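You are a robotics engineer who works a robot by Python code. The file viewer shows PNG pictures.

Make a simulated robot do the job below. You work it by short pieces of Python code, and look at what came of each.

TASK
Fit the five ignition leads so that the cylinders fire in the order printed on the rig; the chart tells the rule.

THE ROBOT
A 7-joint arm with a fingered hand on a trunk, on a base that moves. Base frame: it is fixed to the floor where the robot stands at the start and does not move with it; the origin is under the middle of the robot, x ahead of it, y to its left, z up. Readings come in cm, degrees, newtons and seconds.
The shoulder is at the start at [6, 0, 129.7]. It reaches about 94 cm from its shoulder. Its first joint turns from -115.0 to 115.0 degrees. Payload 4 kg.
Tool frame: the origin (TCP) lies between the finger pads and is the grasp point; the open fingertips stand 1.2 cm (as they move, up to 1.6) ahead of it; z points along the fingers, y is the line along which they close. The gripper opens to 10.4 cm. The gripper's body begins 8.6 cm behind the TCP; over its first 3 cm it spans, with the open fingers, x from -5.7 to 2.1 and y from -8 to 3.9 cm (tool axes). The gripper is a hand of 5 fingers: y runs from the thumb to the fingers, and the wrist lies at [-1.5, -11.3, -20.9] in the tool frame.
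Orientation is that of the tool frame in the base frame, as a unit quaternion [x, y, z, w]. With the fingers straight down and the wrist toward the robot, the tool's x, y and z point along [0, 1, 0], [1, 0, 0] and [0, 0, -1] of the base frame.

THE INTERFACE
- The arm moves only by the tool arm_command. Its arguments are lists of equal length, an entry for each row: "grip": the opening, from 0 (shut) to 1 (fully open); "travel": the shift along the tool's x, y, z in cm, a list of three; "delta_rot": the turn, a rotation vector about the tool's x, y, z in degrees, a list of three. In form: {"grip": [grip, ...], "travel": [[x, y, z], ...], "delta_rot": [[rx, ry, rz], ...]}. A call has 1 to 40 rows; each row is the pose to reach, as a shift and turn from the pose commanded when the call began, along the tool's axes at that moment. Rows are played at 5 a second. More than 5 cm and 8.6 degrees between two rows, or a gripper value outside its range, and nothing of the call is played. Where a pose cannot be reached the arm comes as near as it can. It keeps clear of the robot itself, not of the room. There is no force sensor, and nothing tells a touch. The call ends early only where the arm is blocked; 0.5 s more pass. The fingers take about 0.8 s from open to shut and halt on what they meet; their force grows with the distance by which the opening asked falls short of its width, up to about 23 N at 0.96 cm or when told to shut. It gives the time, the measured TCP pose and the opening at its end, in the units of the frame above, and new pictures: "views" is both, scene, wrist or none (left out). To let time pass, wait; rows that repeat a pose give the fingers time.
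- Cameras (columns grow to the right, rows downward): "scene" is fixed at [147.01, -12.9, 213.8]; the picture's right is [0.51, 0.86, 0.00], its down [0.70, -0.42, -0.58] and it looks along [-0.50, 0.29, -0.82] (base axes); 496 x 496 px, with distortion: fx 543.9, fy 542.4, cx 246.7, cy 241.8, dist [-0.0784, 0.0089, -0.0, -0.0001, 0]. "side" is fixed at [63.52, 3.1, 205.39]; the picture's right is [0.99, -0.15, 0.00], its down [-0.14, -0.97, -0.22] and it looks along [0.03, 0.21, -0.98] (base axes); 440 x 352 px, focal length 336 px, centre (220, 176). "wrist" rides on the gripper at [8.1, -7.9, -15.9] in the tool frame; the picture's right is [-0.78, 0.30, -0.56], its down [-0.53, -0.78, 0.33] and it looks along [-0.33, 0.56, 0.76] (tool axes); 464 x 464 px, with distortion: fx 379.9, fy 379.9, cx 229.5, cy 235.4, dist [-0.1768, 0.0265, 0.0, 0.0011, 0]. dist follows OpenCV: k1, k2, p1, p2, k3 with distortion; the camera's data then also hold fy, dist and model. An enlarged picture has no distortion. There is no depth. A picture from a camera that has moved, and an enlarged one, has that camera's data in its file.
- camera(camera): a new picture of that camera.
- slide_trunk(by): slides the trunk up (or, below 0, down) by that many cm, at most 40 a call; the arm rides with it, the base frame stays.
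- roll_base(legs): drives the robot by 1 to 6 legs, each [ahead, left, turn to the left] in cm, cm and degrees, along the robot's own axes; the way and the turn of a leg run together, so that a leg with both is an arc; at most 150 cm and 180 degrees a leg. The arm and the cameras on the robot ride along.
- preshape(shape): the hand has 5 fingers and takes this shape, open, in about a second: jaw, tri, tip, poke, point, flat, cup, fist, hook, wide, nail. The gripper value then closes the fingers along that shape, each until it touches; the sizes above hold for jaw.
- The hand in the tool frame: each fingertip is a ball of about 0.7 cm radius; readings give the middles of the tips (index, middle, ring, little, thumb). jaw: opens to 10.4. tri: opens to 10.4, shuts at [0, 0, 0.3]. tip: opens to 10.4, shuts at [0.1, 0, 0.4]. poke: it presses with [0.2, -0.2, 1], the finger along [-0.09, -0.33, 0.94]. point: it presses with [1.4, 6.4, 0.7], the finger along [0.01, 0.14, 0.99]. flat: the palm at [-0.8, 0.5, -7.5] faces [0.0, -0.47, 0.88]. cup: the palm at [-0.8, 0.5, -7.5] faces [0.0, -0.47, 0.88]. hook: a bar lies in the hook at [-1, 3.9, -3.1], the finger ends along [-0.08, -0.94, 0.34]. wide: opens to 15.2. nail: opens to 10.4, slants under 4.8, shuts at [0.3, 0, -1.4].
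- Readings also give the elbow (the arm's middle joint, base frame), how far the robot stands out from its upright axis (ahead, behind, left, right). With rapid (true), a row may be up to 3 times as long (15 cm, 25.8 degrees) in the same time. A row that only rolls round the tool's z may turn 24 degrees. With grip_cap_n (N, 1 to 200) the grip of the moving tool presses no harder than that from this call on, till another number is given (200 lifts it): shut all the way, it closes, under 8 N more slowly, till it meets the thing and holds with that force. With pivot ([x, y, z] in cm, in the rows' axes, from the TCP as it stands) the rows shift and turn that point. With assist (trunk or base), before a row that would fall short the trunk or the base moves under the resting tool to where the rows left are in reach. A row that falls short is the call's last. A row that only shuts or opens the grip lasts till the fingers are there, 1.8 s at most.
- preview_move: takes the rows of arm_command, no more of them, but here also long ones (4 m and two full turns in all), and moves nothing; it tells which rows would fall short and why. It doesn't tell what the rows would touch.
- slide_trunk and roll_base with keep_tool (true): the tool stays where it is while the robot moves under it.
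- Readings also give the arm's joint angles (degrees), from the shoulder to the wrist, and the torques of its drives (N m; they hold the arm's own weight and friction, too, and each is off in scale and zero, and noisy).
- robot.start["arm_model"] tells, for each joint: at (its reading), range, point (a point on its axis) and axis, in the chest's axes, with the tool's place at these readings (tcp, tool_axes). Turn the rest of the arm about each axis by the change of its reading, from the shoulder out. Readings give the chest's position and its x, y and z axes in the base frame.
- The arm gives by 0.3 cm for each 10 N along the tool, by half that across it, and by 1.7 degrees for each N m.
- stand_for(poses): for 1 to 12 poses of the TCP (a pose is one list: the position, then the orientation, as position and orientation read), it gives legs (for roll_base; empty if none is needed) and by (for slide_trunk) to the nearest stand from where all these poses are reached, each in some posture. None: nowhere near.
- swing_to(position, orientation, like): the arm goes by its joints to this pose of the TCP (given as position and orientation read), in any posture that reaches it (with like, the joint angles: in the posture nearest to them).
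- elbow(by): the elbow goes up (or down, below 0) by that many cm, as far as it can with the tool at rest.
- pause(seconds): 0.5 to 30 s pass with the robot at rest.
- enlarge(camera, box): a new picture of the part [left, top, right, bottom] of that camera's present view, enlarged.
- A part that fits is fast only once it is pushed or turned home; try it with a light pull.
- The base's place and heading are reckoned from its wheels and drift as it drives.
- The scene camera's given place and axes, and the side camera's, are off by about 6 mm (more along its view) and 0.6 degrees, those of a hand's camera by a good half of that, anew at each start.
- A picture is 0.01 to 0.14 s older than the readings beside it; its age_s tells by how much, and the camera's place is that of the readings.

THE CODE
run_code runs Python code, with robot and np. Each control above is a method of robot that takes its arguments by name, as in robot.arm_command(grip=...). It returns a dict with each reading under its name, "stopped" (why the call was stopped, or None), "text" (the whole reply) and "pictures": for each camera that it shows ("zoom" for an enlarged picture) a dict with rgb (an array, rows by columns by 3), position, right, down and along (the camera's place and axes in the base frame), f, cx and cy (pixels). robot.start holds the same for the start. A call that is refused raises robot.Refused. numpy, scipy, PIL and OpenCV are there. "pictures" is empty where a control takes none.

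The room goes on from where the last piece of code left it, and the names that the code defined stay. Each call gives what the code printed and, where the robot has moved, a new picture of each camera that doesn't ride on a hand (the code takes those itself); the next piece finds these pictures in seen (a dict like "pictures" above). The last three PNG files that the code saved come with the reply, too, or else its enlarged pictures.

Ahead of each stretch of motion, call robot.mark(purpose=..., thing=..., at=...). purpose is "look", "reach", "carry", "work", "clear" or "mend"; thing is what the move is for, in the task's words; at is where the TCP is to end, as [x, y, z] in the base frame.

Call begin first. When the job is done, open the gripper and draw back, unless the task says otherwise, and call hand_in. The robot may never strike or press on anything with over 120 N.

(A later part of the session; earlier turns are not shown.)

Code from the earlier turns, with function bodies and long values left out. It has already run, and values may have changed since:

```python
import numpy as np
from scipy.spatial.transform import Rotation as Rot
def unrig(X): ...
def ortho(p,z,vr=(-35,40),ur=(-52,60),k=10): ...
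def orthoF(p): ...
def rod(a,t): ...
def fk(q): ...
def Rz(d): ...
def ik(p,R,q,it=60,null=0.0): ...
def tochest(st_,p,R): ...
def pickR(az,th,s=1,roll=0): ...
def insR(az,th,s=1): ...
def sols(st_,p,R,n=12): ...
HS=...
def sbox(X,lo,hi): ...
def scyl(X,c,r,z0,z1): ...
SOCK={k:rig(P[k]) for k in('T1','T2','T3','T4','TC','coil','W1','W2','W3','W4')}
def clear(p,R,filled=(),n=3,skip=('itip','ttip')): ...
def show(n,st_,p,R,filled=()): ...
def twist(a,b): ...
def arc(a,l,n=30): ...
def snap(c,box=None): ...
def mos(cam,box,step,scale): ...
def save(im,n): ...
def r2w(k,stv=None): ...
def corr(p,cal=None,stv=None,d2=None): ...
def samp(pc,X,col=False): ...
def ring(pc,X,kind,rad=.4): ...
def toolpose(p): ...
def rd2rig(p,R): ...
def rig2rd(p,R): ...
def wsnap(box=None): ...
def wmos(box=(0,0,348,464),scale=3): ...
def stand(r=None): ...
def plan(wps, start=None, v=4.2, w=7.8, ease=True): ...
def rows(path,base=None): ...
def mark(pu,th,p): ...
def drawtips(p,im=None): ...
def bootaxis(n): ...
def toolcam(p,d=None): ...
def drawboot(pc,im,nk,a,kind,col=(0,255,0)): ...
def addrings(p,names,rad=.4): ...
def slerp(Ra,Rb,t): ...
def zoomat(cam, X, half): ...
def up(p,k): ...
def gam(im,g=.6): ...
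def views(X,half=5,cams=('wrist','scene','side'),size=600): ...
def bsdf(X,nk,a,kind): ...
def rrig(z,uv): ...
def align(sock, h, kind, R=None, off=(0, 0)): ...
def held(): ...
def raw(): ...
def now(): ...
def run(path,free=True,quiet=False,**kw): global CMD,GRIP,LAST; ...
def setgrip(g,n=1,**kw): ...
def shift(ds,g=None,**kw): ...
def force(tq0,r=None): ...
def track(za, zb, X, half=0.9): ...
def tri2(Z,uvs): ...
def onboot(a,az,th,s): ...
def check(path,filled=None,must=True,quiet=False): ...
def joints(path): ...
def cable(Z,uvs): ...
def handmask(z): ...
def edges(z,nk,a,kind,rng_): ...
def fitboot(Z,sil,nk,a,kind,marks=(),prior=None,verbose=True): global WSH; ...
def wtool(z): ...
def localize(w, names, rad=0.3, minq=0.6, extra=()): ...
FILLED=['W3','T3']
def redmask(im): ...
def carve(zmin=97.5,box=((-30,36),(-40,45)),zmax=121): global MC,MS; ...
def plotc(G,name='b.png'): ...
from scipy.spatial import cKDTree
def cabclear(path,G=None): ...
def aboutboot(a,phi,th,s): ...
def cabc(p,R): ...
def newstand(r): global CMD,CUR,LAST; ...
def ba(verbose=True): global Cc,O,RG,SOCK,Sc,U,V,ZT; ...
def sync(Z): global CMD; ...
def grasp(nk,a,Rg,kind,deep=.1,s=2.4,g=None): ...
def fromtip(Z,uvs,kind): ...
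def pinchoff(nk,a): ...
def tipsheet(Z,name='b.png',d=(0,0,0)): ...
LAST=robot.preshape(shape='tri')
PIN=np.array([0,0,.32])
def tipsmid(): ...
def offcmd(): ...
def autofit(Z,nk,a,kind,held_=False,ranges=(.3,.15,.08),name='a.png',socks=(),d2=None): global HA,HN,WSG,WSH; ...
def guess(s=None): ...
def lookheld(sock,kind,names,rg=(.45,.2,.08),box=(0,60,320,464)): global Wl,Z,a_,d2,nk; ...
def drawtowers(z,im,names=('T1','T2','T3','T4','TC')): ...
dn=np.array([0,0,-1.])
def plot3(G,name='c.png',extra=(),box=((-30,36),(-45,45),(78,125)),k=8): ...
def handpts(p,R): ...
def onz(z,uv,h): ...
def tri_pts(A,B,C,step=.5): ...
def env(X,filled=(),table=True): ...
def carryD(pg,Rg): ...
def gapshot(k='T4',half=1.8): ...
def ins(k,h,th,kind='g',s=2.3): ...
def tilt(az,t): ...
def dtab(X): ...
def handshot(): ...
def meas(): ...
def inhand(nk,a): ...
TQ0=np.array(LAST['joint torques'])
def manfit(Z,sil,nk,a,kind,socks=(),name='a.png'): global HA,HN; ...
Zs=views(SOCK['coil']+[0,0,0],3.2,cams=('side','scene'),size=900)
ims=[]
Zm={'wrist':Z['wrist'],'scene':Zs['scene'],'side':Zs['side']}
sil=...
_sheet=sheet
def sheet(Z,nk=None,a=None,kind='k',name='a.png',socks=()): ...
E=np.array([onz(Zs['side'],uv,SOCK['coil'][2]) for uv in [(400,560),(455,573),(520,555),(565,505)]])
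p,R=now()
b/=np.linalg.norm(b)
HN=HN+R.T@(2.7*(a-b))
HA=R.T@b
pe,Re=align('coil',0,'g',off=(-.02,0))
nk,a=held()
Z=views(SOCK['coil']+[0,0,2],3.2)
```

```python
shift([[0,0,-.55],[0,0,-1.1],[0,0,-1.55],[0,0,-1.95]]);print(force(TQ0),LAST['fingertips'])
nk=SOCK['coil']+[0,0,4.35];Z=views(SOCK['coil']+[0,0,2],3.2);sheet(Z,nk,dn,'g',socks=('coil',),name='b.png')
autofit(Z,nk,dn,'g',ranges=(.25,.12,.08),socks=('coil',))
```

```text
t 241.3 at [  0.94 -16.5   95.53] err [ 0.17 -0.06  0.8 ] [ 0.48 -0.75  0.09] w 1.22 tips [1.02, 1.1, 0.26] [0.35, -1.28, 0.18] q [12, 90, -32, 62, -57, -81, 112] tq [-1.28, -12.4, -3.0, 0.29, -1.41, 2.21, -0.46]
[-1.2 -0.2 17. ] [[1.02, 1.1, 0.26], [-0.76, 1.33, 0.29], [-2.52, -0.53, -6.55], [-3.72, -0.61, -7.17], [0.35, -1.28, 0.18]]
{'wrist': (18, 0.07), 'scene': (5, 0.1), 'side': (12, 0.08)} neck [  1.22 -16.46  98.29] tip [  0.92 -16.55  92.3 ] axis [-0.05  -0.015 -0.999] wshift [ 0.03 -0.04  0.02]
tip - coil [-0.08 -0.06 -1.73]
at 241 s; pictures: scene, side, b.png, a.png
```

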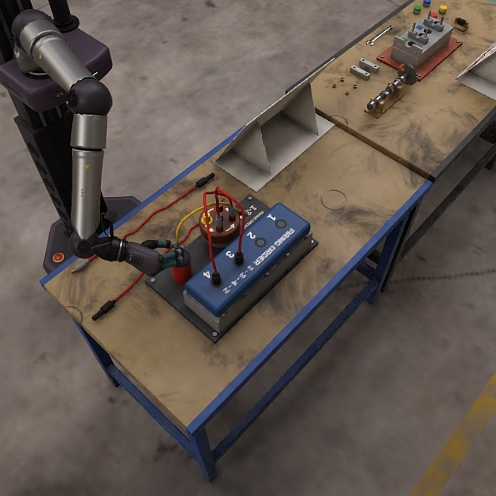

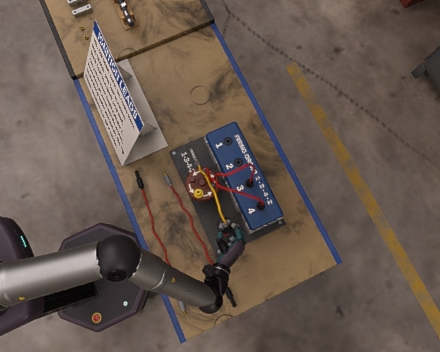

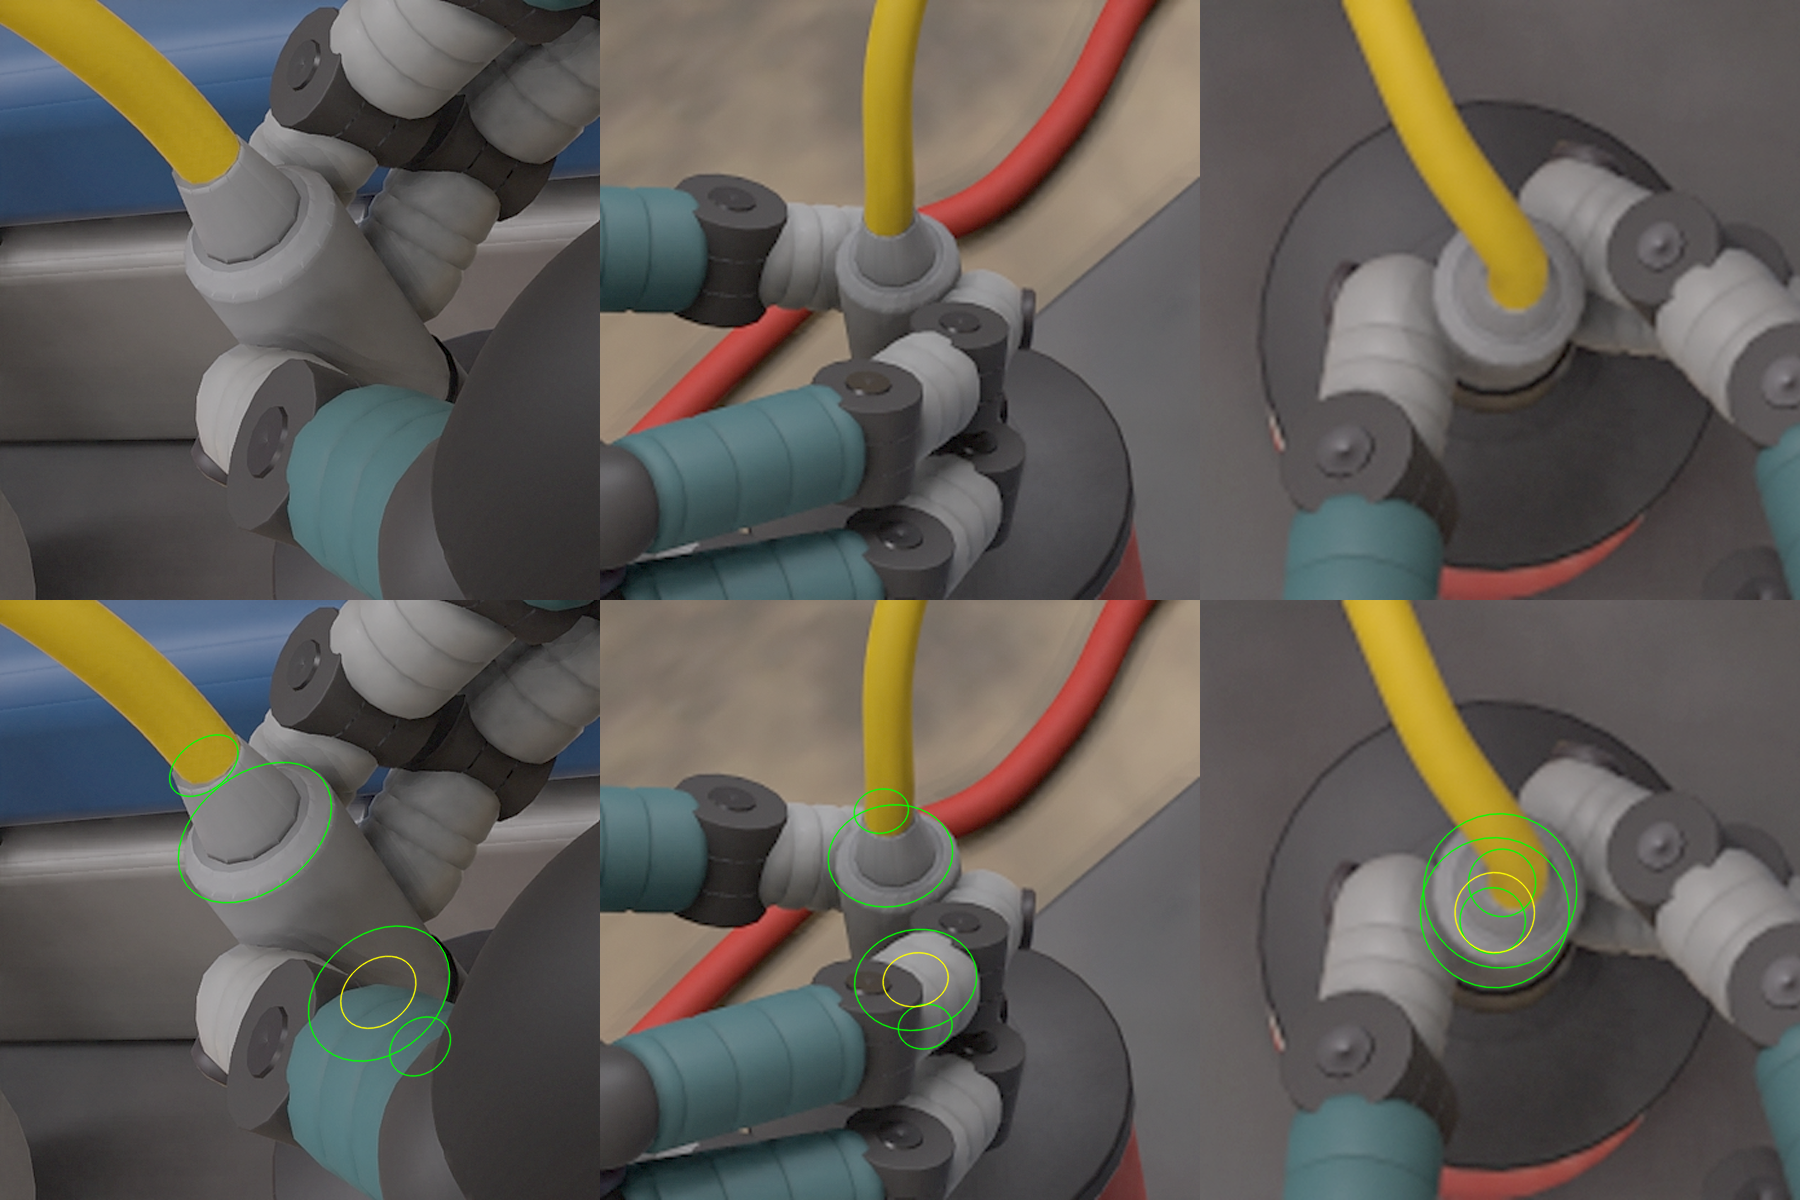

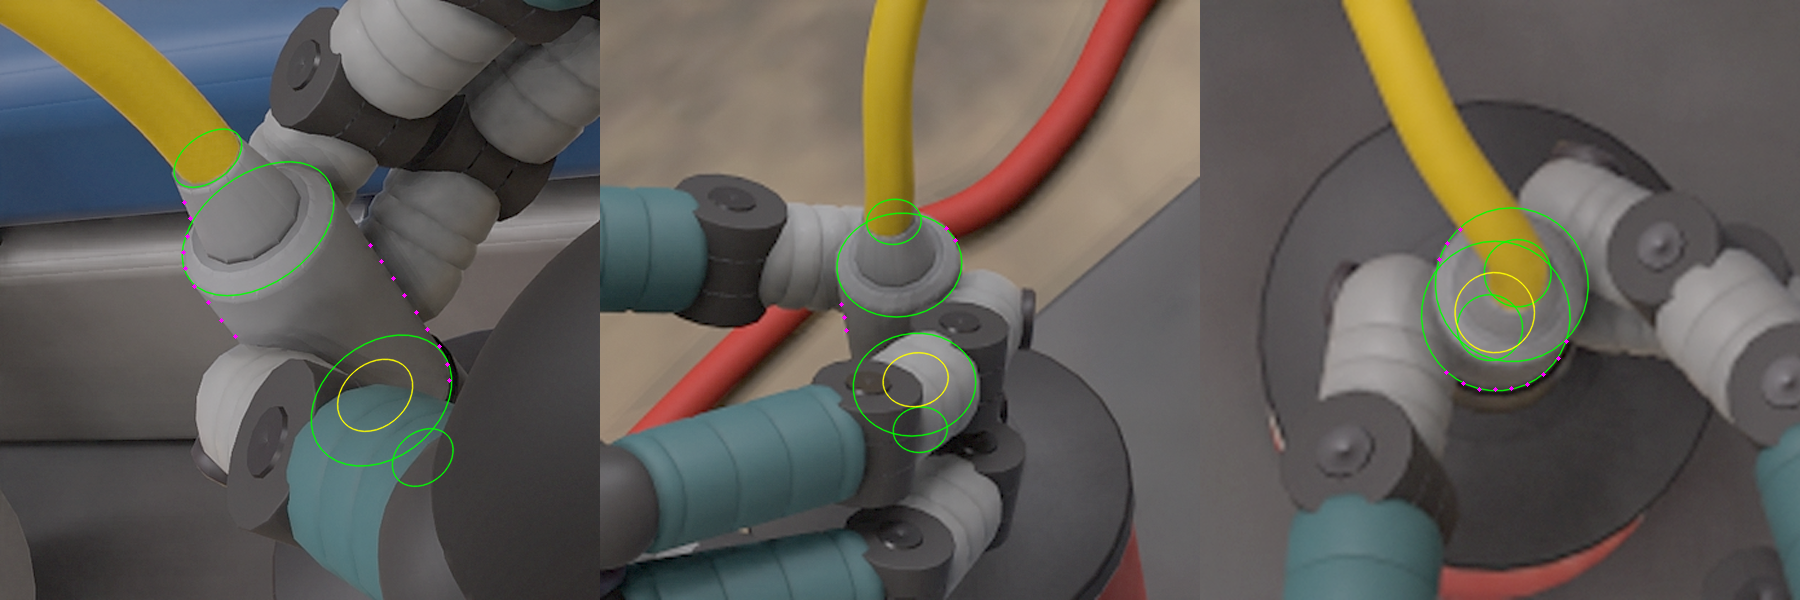

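```python
shift([[0,0,-.2],[0,0,-.2],[0,0,.5],[0,0,1.2]]);print(force(TQ0),LAST['fingertips'])
Z=views(SOCK['coil']+[0,0,2],3.2);autofit(Z,nk,dn,'g',ranges=(.25,.12,.08),socks=('coil',))
Zc=views(np.array([-2,-3,93.]),19,cams=('scene','side'),size=950);sheet(Zc,name='b.png')
```

```text
t 242.6 at [  0.9  -16.46  95.75] err [ 0.13 -0.01 -0.17] [-0.01 -0.06 -0.08] w 1.18 tips [0.97, 1.21, 0.28] [0.17, -1.1, 0.17] q [11, 89, -32, 64, -57, -81, 112] tq [-2.28, -24.55, -2.91, -2.71, 0.88, -2.06, 0.06]
[ 3.1 -1.4 -4.3] [[0.97, 1.21, 0.28], [-0.97, 1.33, 0.36], [-2.49, -0.42, -6.53], [-3.72, -0.61, -7.17], [0.17, -1.1, 0.17]]
{'wrist': (15, 0.06), 'scene': (6, 0.15), 'side': (10, 0.07)} neck [  1.09 -16.47  98.28] tip [  0.97 -16.54  92.28] axis [-0.021 -0.011 -1.   ] wshift [-0.02  0.03  0.03]
tip - coil [-0.04 -0.05 -1.75]
at 243 s; pictures: scene, side, a.png, b.png
```

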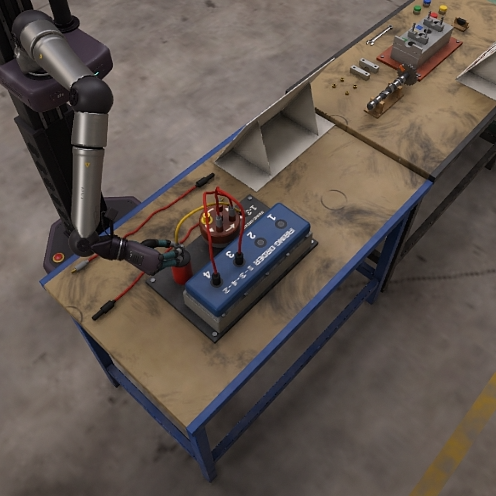

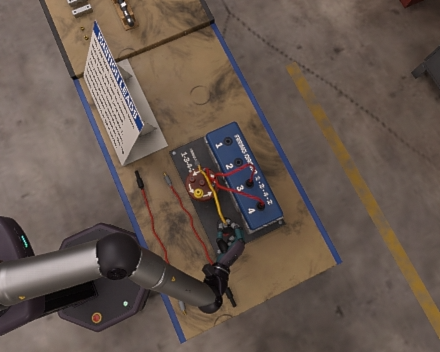

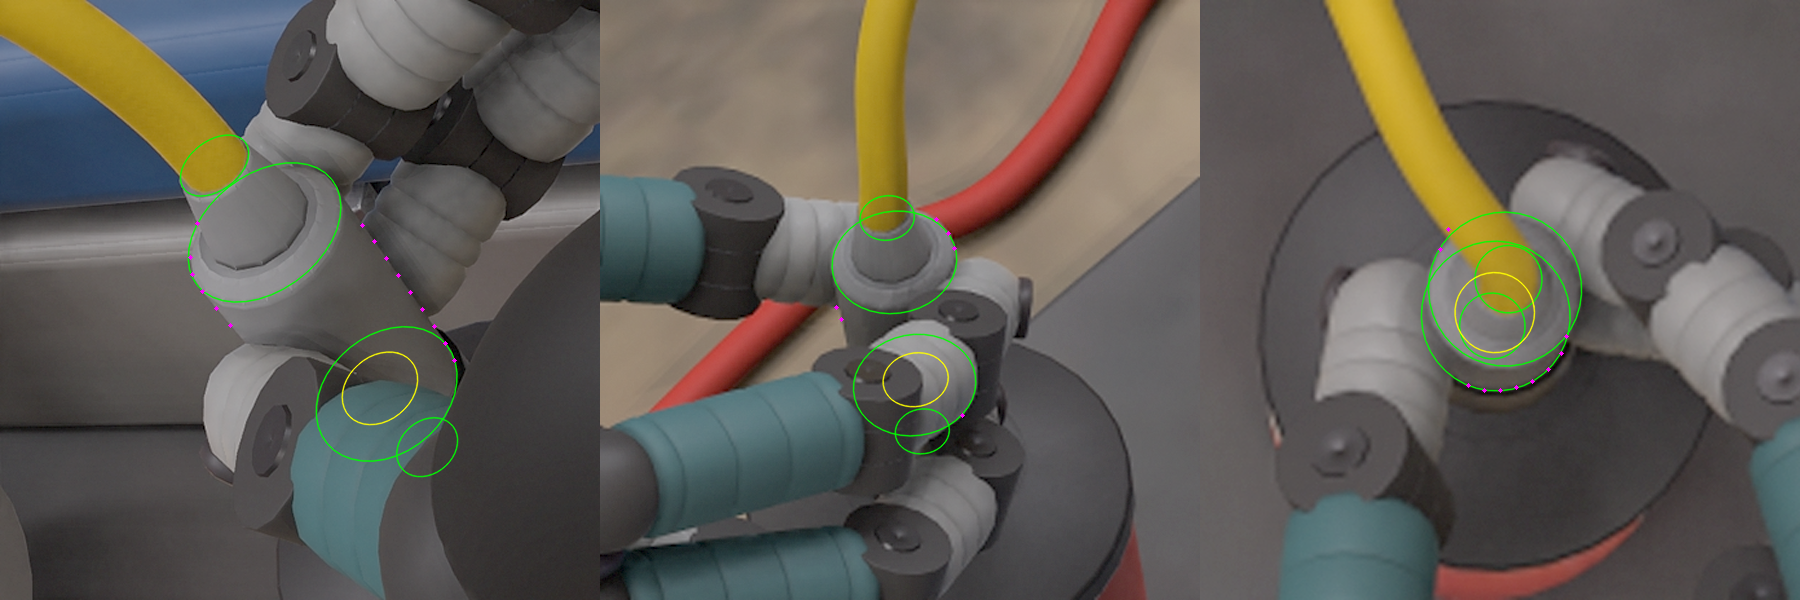

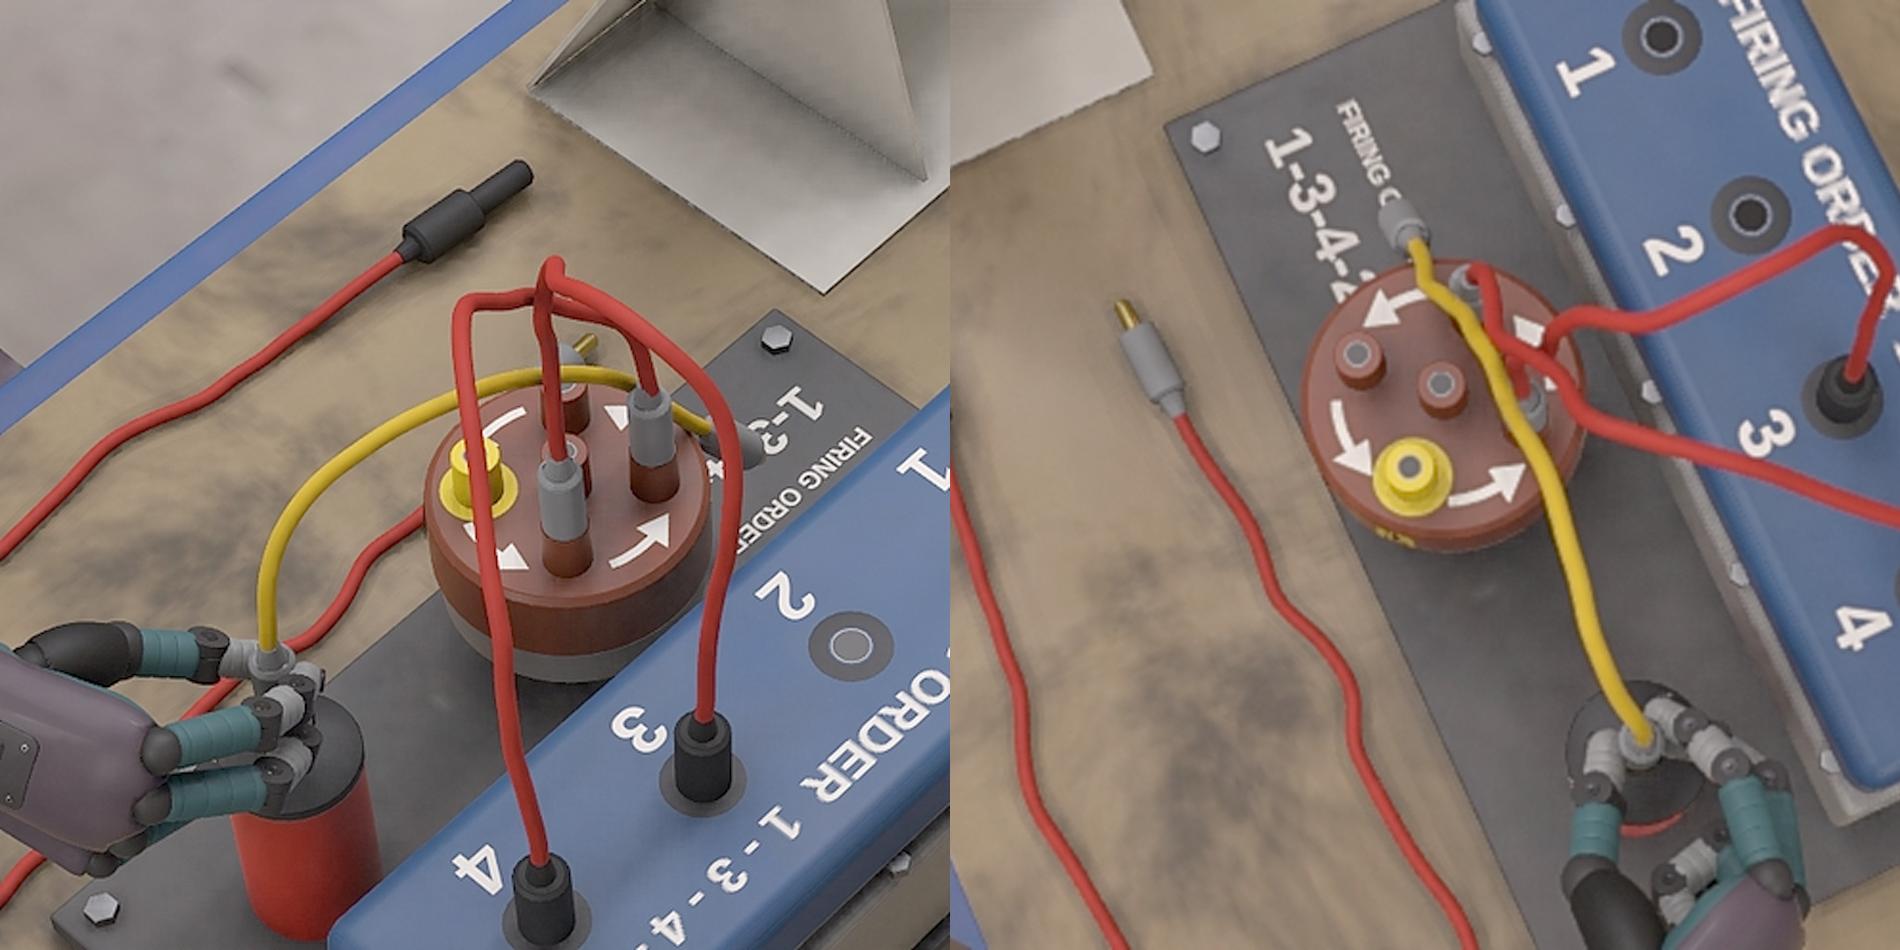

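```python
shift([[0,0,.18]]);print(force(TQ0))
autofit(views(SOCK['coil']+[0,0,2],3.2),nk,dn,'g',ranges=(.25,.12,.08),socks=('coil',),name='b.png')
p,R=now();hz=Rz(84)@[1,0,0];mark('clear','yellow lead in the coil',p-4*hz+[0,0,.5])
run([(p+[0,0,-.42],R,0),(p+[0,0,-.42],R,.3),(p-1.6*hz+[0,0,-.1],R,.32),(p-3.3*hz+[0,0,.4],R,.32),(p-4*hz+[0,0,.6],R,.32)],free=False);FILLED.append('coil')
Z=views(np.array([2,8,86.]),6,cams=('scene','side'),size=800);sheet(Z)
sheet(views(SOCK['coil']+[0,0,1.5],3.5),name='c.png')
```

```text
t 243.0 at [  0.87 -16.47  95.78] err [ 0.1  -0.02 -0.32] [-0.04  0.02 -0.08] w 1.16 tips [0.97, 1.21, 0.28] [0.17, -1.1, 0.17] q [11, 89, -32, 64, -57, -81, 112] tq [-2.42, -27.82, -2.36, -4.06, 1.42, -2.91, 0.28]
[ 3.  -2.  -8.9]
{'wrist': (14, 0.06), 'scene': (5, 0.08), 'side': (13, 0.09)} neck [  1.02 -16.44  98.28] tip [  0.97 -16.55  92.28] axis [-0.008 -0.019 -1.   ] wshift [-0.02  0.05  0.  ]
tip - coil [-0.03 -0.06 -1.75]
t 245.4 at [  0.39 -20.54  96.76] err [ 0.04 -0.12  0.06] [ 0.14 -0.14 -0.04] w 3.51 tips [0.91, 2.37, 0.44] [-0.04, -2.35, 0.32] q [16, 90, -34, 60, -60, -83, 114] tq [-1.1, -23.11, -3.22, -2.86, 0.79, -0.89, 0.01]
at 245 s; pictures: scene, side, b.png, a.png, c.png
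```

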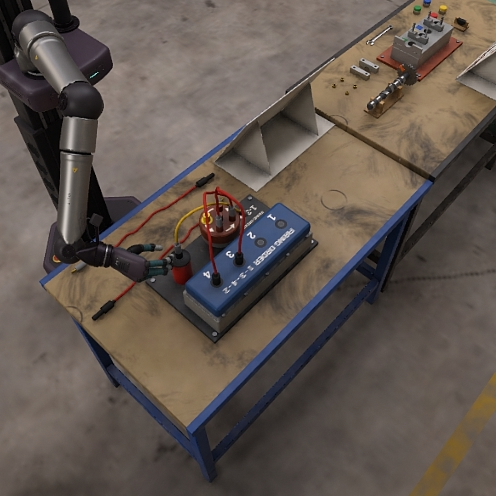

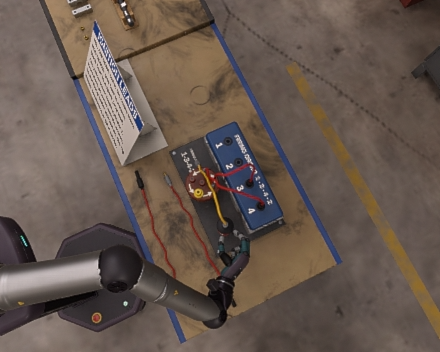

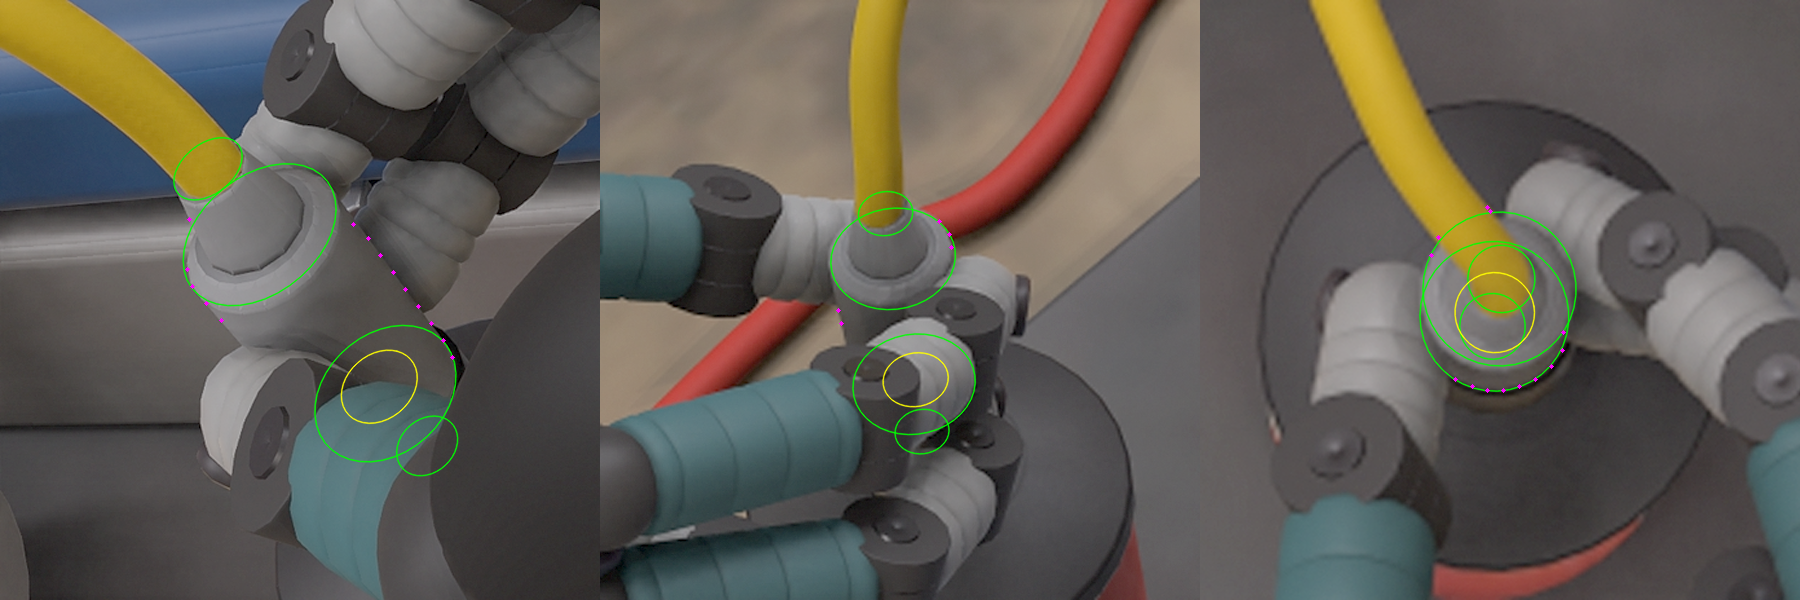

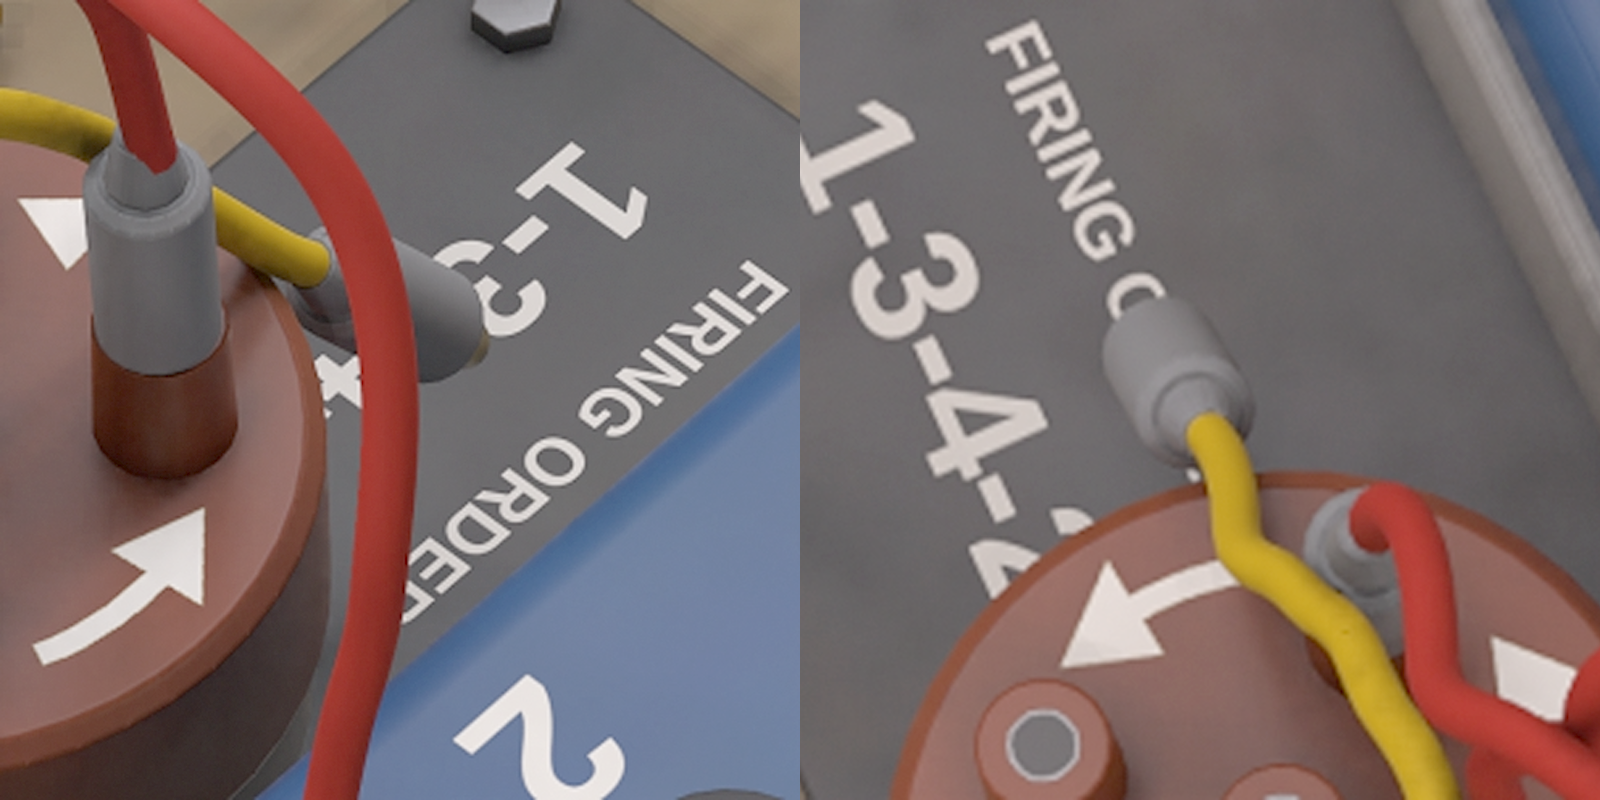

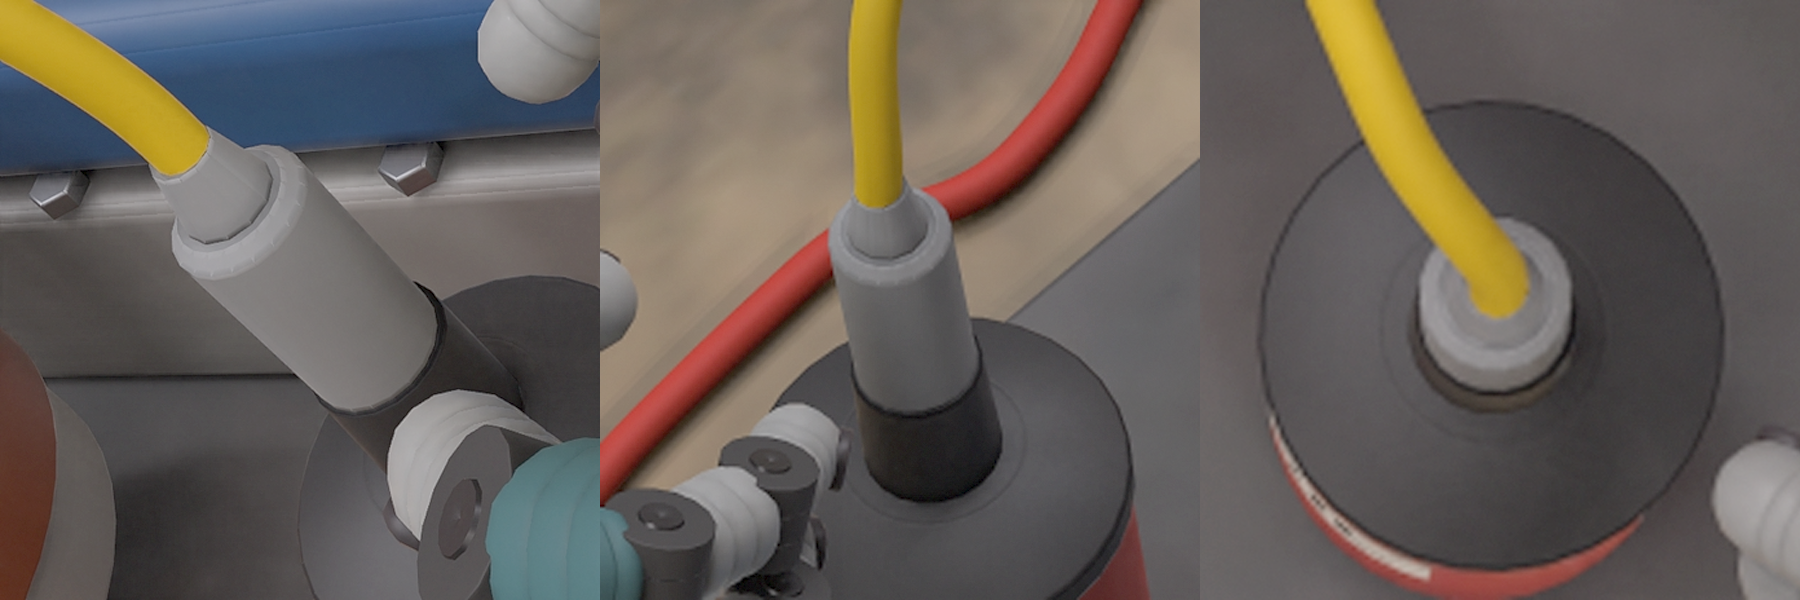

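```python
n1,e=tri2(Z,{'scene':(314,257),'side':(410,425)});b1,e2=tri2(Z,{'scene':(440,325),'side':(357,350)});print(n1,e,b1,e2,np.linalg.norm(b1-n1))
nk,a=autofit(views(n1+[0,2,-2],4.5,cams=('scene','side')),n1,(b1-n1)/np.linalg.norm(b1-n1),'g');Y1=(nk,a)
G=carve(zmin=94,zmax=119);CAB=G[(G[:,0]>-0.5)&~((G[:,2]<98)&(G[:,1]<4.5))];plot3(CAB)
def gsearch(nk,a,ths=(24,),ss=(1,),phis=range(-120,121,10),s=2.5,lim=.2):
  t=cKDTree(CAB);A=np.array(list(HS.values()))
  for s_ in ss:
   for th in ths:
    for phi in phis:
        Rg=aboutboot(a,phi,th,s_);n_=Rg[:,2]-a*(a@Rg[:,2]);n_/=np.linalg.norm(n_);pg=nk+s*a-Rg@PIN+.1*n_
        cl=clear(pg,Rg,FILLED,2,skip=())
        if cl[0][0]>lim:
            c=np.cross(a,dn);Ru=rod(c/np.linalg.norm(c),np.arccos(-a[2]))@Rg;h=np.degrees(np.arctan2(Ru[1,2],Ru[0,2]))
            d=t.query(pg+A[:,:3]@Rg.T)[0]-A[:,3]
            o=sols(stand(),pg,Rg,5);print(s_,th,phi,'h',int(h),cl,'cab %.1f'%d.min(),list(HS)[d.argmin()],[(int(m),q.round().astype(int).tolist()) for m,q in o[:1]])
gsearch(nk,a,ths=(18,26),ss=(1,-1))
```

```text
[ 1.67414372  6.56320261 90.41741054] [0.0, 0.0] [ 1.68430842  9.08386944 86.37954421] [0.06, 0.06] 4.760066081753493
{'scene': (22, 0.07), 'side': (27, 0.1)} neck [ 1.64  6.54 90.26] tip [ 1.73  9.8  85.23] axis [ 0.017  0.544 -0.839] wshift [0. 0. 0.]
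1 18 -40 h -51 [(0.3, 'dist', 'ttip'), (2.0, 'chart', 'cam')] cab 5.1 lP [(48, [-7, 89, 23, 79, 19, -66, -72])]
1 18 -20 h -71 [(0.8, 'dist', 'ttip'), (1.2, 'chart', 'cam')] cab 4.9 lP [(68, [-41, 85, -20, 70, 81, -34, -70])]
1 18 20 h -111 [(0.4, 'cover', 'iM'), (1.5, 'head', 'iPIP')] cab 4.7 lP [(15, [-35, 105, -61, 17, 18, 71, 39])]
1 26 -40 h -51 [(0.3, 'dist', 'ttip'), (2.6, 'T4', 'lD')] cab 4.3 lP [(61, [-20, 82, 2, 82, 23, -53, -46])]
1 26 -30 h -61 [(0.6, 'dist', 'ttip'), (0.7, 'chart', 'cam')] cab 4.2 lP [(72, [-29, 81, -7, 79, 42, -42, -47])]
1 26 -10 h -81 [(1.0, 'chart', 'wr'), (1.1, 'dist', 'ttip')] cab 4.1 lP [(65, [-33, 81, -11, 68, -88, 32, 97])]
1 26 20 h -111 [(0.6, 'cover', 'iP'), (1.6, 'dist', 'rD')] cab 4.0 lP [(30, [-29, 93, -12, 32, -32, 60, 52])]
-1 18 -10 h -81 [(0.5, 'dist', 'itip'), (2.4, 'cover', 'tP')] cab 9.2 tP []
-1 18 0 h -91 [(0.7, 'dist', 'itip'), (1.4, 'cover', 'tM')] cab 9.1 tP []
-1 18 10 h -101 [(0.3, 'cover', 'tM'), (1.0, 'dist', 'itip')] cab 9.1 iM []
-1 26 -10 h -81 [(0.4, 'dist', 'itip'), (2.4, 'cover', 'tP')] cab 8.3 tM []
-1 26 0 h -91 [(0.7, 'dist', 'itip'), (1.7, 'cover', 'tP')] cab 8.1 iM []
-1 26 10 h -101 [(0.7, 'cover', 'tM'), (1.0, 'dist', 'itip')] cab 8.0 iM []
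at 245 s; pictures: a.png, c.png
```

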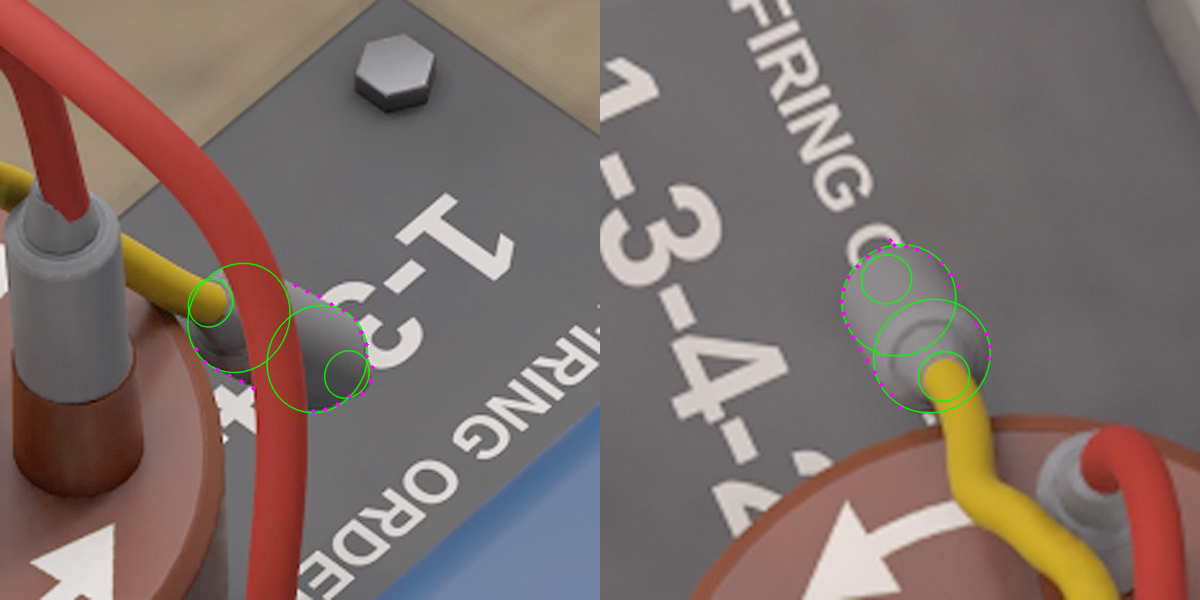

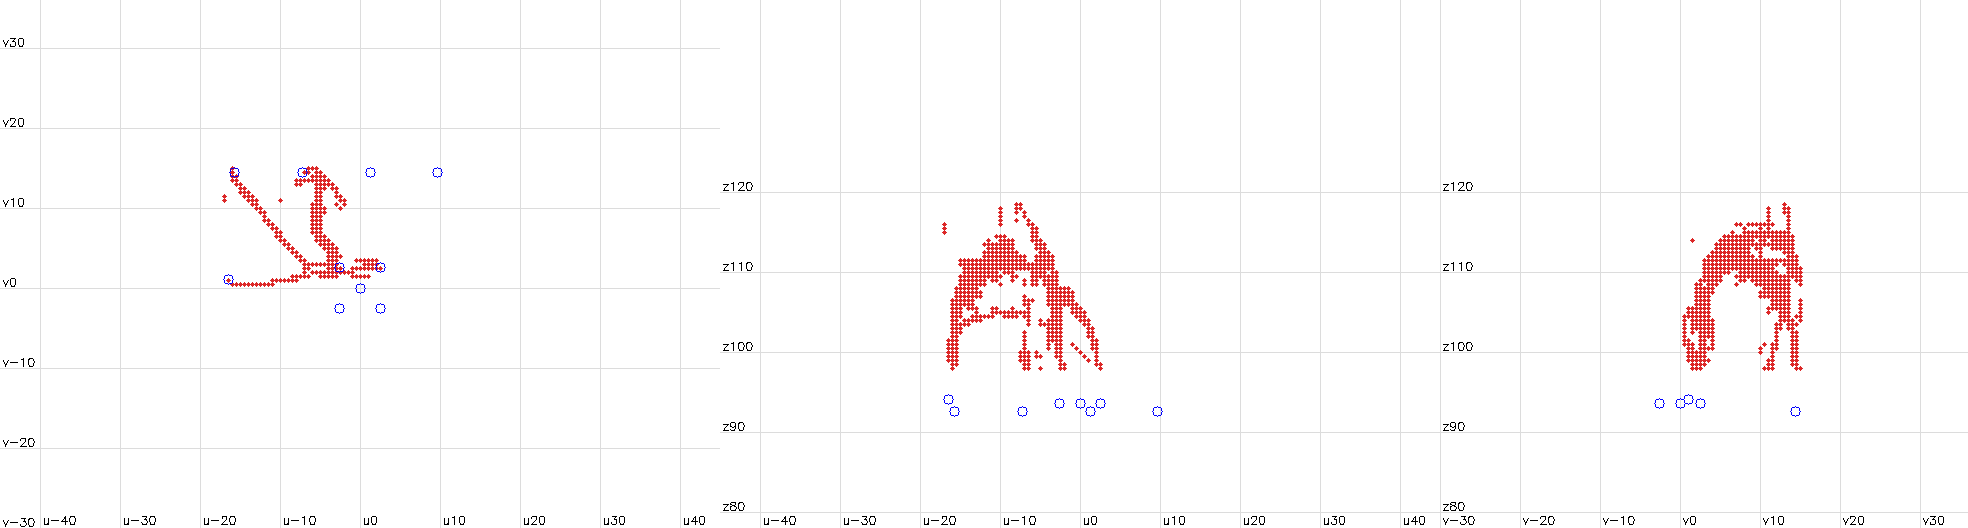

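```python
nk,a=Y1
def gpose(nk,a,phi,th,s_=1,s=2.5,deep=.08):
    Rg=aboutboot(a,phi,th,s_);n_=Rg[:,2]-a*(a@Rg[:,2]);n_/=np.linalg.norm(n_);return nk+s*a-Rg@[-.05,0,.32]+deep*n_,Rg,n_
for phi in(-38,-43,-48):
  for th in(20,25):
    pg,Rg,n_=gpose(nk,a,phi,th,s=2.55)
    print(phi,th,'cam',(pg+Rg@HS['cam'][:3]).round(1),'wr',(pg+Rg@HS['wr'][:3]).round(1),Rg[:,2].round(2))
    for d in(0,2,4):
        print('    ',d,clear(pg-d*Rg[:,2],Rg,FILLED,3,skip=()))
for h in(-25,-15,-5,5,15):show(h,stand(),*ins('TC',h,25,s=2.55),FILLED)
```

```text
-38 20 cam [-16.5  17.8  91.6] wr [-19.1  10.8  99.9] [ 0.57 -0.45 -0.69]
     0 [(0.5, 'dist', 'ttip'), (1.6, 'chart', 'cam'), (3.1, 'T2', 'lD')]
     2 [(0.7, 'chart', 'cam'), (1.4, 'dist', 'ttip'), (3.9, 'T2', 'lD')]
     4 [(0.9, 'chart', 'cam'), (2.5, 'dist', 'ttip'), (4.6, 'T2', 'ttip')]
-38 25 cam [-16.6  17.   93. ] wr [-18.6   9.4 100.9] [ 0.55 -0.39 -0.74]
     0 [(0.5, 'dist', 'ttip'), (2.4, 'chart', 'cam'), (2.8, 'T2', 'lD')]
     2 [(1.3, 'dist', 'ttip'), (1.9, 'chart', 'cam'), (3.5, 'T2', 'lD')]
     4 [(2.2, 'chart', 'cam'), (2.2, 'dist', 'ttip'), (4.3, 'T2', 'ttip')]
-43 20 cam [-17.3  16.5  90.7] wr [-19.8   9.3  98.9] [ 0.63 -0.41 -0.66]
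     0 [(0.4, 'dist', 'ttip'), (2.8, 'T2', 'tIP'), (2.9, 'chart', 'cam')]
     2 [(1.2, 'dist', 'ttip'), (2.2, 'chart', 'cam'), (3.6, 'T2', 'lD')]
     4 [(2.3, 'chart', 'cam'), (2.3, 'dist', 'ttip'), (4.3, 'T2', 'ttip')]
-43 25 cam [-17.5  15.6  92.1] wr [-19.2   7.9  99.9] [ 0.61 -0.34 -0.72]
     0 [(0.4, 'dist', 'ttip'), (2.6, 'T2', 'lD'), (2.8, 'T4', 'lD')]
     2 [(1.1, 'dist', 'ttip'), (3.2, 'T2', 'lD'), (3.4, 'chart', 'cam')]
     4 [(2.0, 'dist', 'ttip'), (3.7, 'chart', 'cam'), (4.1, 'T2', 'ttip')]
-48 20 cam [-18.   15.   89.7] wr [-20.3   7.7  97.8] [ 0.69 -0.36 -0.63]
     0 [(0.3, 'dist', 'ttip'), (2.6, 'T2', 'tIP'), (3.1, 'T4', 'ttip')]
     2 [(1.0, 'dist', 'ttip'), (3.2, 'T2', 'lD'), (3.7, 'chart', 'cam')]
     4 [(2.0, 'dist', 'ttip'), (3.8, 'chart', 'cam'), (4.0, 'T2', 'ttip')]
-48 25 cam [-18.1  14.2  91.2] wr [-19.7   6.3  98.9] [ 0.66 -0.3  -0.68]
     0 [(0.3, 'dist', 'ttip'), (2.4, 'T2', 'tIP'), (2.8, 'T4', 'lD')]
     2 [(0.9, 'dist', 'ttip'), (2.8, 'T2', 'lD'), (4.0, 'T4', 'lP')]
     4 [(1.8, 'dist', 'ttip'), (3.8, 'T2', 'ttip'), (5.1, 'chart', 'cam')]
-25 [(0.9, 'T4', 'mD'), (1.2, 'T2', 'iDIP'), (1.5, 'T1', 'tIP')] [(52, [3, 74, 12, 99, -10, -60, -85]), (52, [-19, 74, -13, 99, -3, -63, -61])]
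-15 [(1.0, 'T2', 'iDIP'), (1.4, 'T4', 'mD'), (1.5, 'T1', 'tIP')] [(53, [-2, 73, 1, 98, -24, -62, -71]), (44, [-31, 81, -33, 98, -10, -71, -40])]
-5 [(0.9, 'T2', 'iDIP'), (1.5, 'T1', 'tIP'), (1.9, 'T4', 'mD')] [(54, [4, 73, 1, 96, -41, -61, -67]), (53, [47, 96, 53, 96, -48, -24, -119])]
5 [(0.9, 'T2', 'iDIP'), (1.5, 'T1', 'tIP'), (2.2, 'TC', 'iDIP')] [(60, [24, 77, 21, 92, -68, -47, -71]), (55, [10, 74, 4, 92, -59, -59, -63])]
15 [(0.9, 'T2', 'iDIP'), (1.6, 'T1', 'tIP'), (2.1, 'T3', 'tIP')] [(66, [28, 79, 23, 86, -90, -46, -58]), (66, [26, 78, 21, 86, -88, -48, -58])]
at 245 s; pictures: none, as the robot has not moved
```

```python
pg,Rg,n_=gpose(nk,a,-44,24,s=2.55);p,R=now();print(np.degrees(Rot.from_matrix(Rg@R.T).magnitude()))
Rm=pickR(90,0)
path=plan([(np.array([-5,-21,99.]),slerp(R,Rm,.35),.3),(np.array([-12,-10,101.]),Rm,.28),(np.array([-9,5,98.]),slerp(Rm,Rg,.7),.26),(pg-7*Rg[:,2],Rg,.25),(pg-3*Rg[:,2],Rg,.25,2.5)])
check(path,must=False);cabclear(path);print(joints(path).round().astype(int)[::3])
print([clear(p_,R_,FILLED,1,skip=())[0] for p_,R_,g in path])
```

```text
101.49122448452498
19 rows; clearance [(2.3, 'dist', 'tIP', 18), (2.7, 'dist', 'tIP', 17)] | every row is in reach
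cable: 3.2itip 3.5itip 4.5itip 5.4iDIP 5.6iDIP 6.2iPIP 7.1iPIP 7.8mP 8.1mP 8.8mP 9.2mP 9.0mD 8.8mD 9.2mD 9.2lP 8.5lP 7.0lP 6.0lP 5.7lP
[[ 14  87 -36  64 -61 -82 111   0]
 [  1  75 -45  88 -62 -75  95   0]
 [-23  66 -52 110 -56 -58  82   0]
 [-49  69 -56 118 -36 -43  70   0]
 [-72  87 -59 115  -5 -38  57   0]
 [-80 113 -67  96  19 -26  49   0]
 [-75 119 -70  88  24 -25  48   0]]
[(2.1, 'coil', 'itip'), (2.7, 'coil', 'itip'), (3.8, 'coil', 'itip'), (4.9, 'coil', 'itip'), (5.4, 'coil', 'iDIP'), (6.5, 'coil', 'iDIP'), (7.8, 'coil', 'mP'), (9.2, 'coil', 'mP'), (10.5, 'T1', 'itip'), (9.2, 'T1', 'itip'), (8.2, 'T1', 'itip'), (7.4, 'T2', 'itip'), (6.3, 'T2', 'itip'), (6.2, 'T2', 'itip'), (5.3, 'dist', 'ttip'), (3.9, 'dist', 'ttip'), (2.7, 'dist', 'ttip'), (1.9, 'dist', 'ttip'), (1.5, 'dist', 'ttip')]
at 245 s; pictures: scene, side
```

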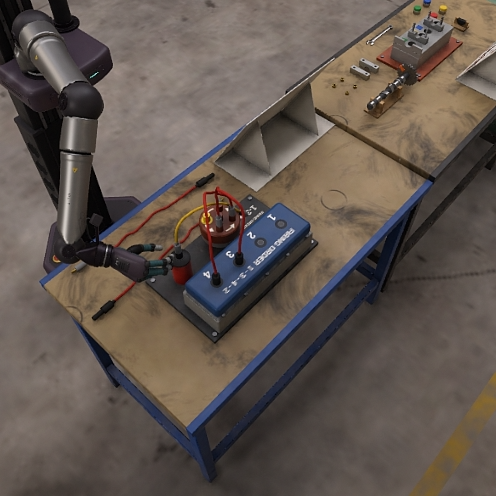

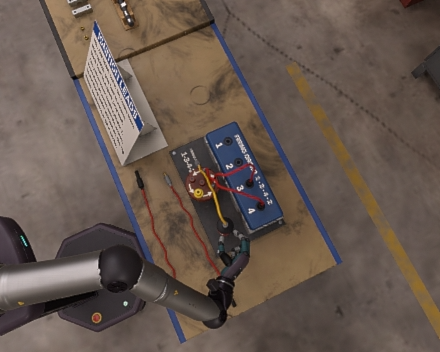

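```python
def armclear(J,step=2):
    s=stand();out=[]
    for q in J[::step]:
        _,_,ps,ax=fk(q[:7]);W=ps@Rz(s[2]).T+[s[0],s[1],s[3]];el,wr=W[3],W[5]
        X=el+(wr-el)*np.linspace(0,1,12)[:,None];e=env(X,FILLED)
        out.append(f"el{el.round().astype(int).tolist()} ch{e['chart'].min()-5.5:.0f} tb{e['table'].min()-6:.0f} cab{cKDTree(CAB).query(X)[0].min()-5.5:.0f}")
    print(' | '.join(out))
armclear(joints(path));print(rd2rig(np.array(LAST['elbow']),np.eye(3))[0].round())
```

```text
el[-26, -16, 132] ch42 tb21 cab21 | el[-26, -11, 137] ch42 tb27 cab23 | el[-27, -5, 141] ch40 tb31 cab23 | el[-30, 5, 144] ch37 tb35 cab22 | el[-36, 13, 144] ch32 tb36 cab21 | el[-42, 20, 140] ch27 tb33 cab23 | el[-49, 25, 132] ch21 tb28 cab25 | el[-54, 26, 122] ch15 tb23 cab24 | el[-53, 23, 114] ch10 tb17 cab20 | el[-52, 22, 113] ch9 tb16 cab19
[-26. -17. 130.]
at 245 s; pictures: none, as the robot has not moved
```

```python
check(path);mark('reach','second boot of the yellow lead',pg);run(path);TQ0=np.array(LAST['joint torques'])
Z=views(nk+3*a,4.5);nk,a=autofit(Z,nk,a,'g',ranges=(.3,.15,.08));tipsheet(Z)
```

```text
19 rows; clearance [(2.3, 'dist', 'tIP', 18), (2.7, 'dist', 'tIP', 17)] | every row is in reach
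t 251.1 at [-0.31  9.08 90.51] err [0.04 0.01 0.13] [ 0.17 -0.14 -0.14] w 2.66 tips [0.93, 2.08, 0.48] [0.0, -2.14, 0.29] q [-67, 104, -56, 88, 32, -33, 19] tq [-0.99, -17.7, -7.95, 2.38, 0.45, -0.64, 0.14]
{'wrist': (54, 0.14), 'scene': (20, 0.06), 'side': (21, 0.08)} neck [ 1.63  6.52 90.28] tip [ 1.73  9.79 85.25] axis [ 0.017  0.545 -0.838] wshift [-0.1  -0.03 -0.04]
at 251 s; pictures: scene, side, a.png, b.png
```

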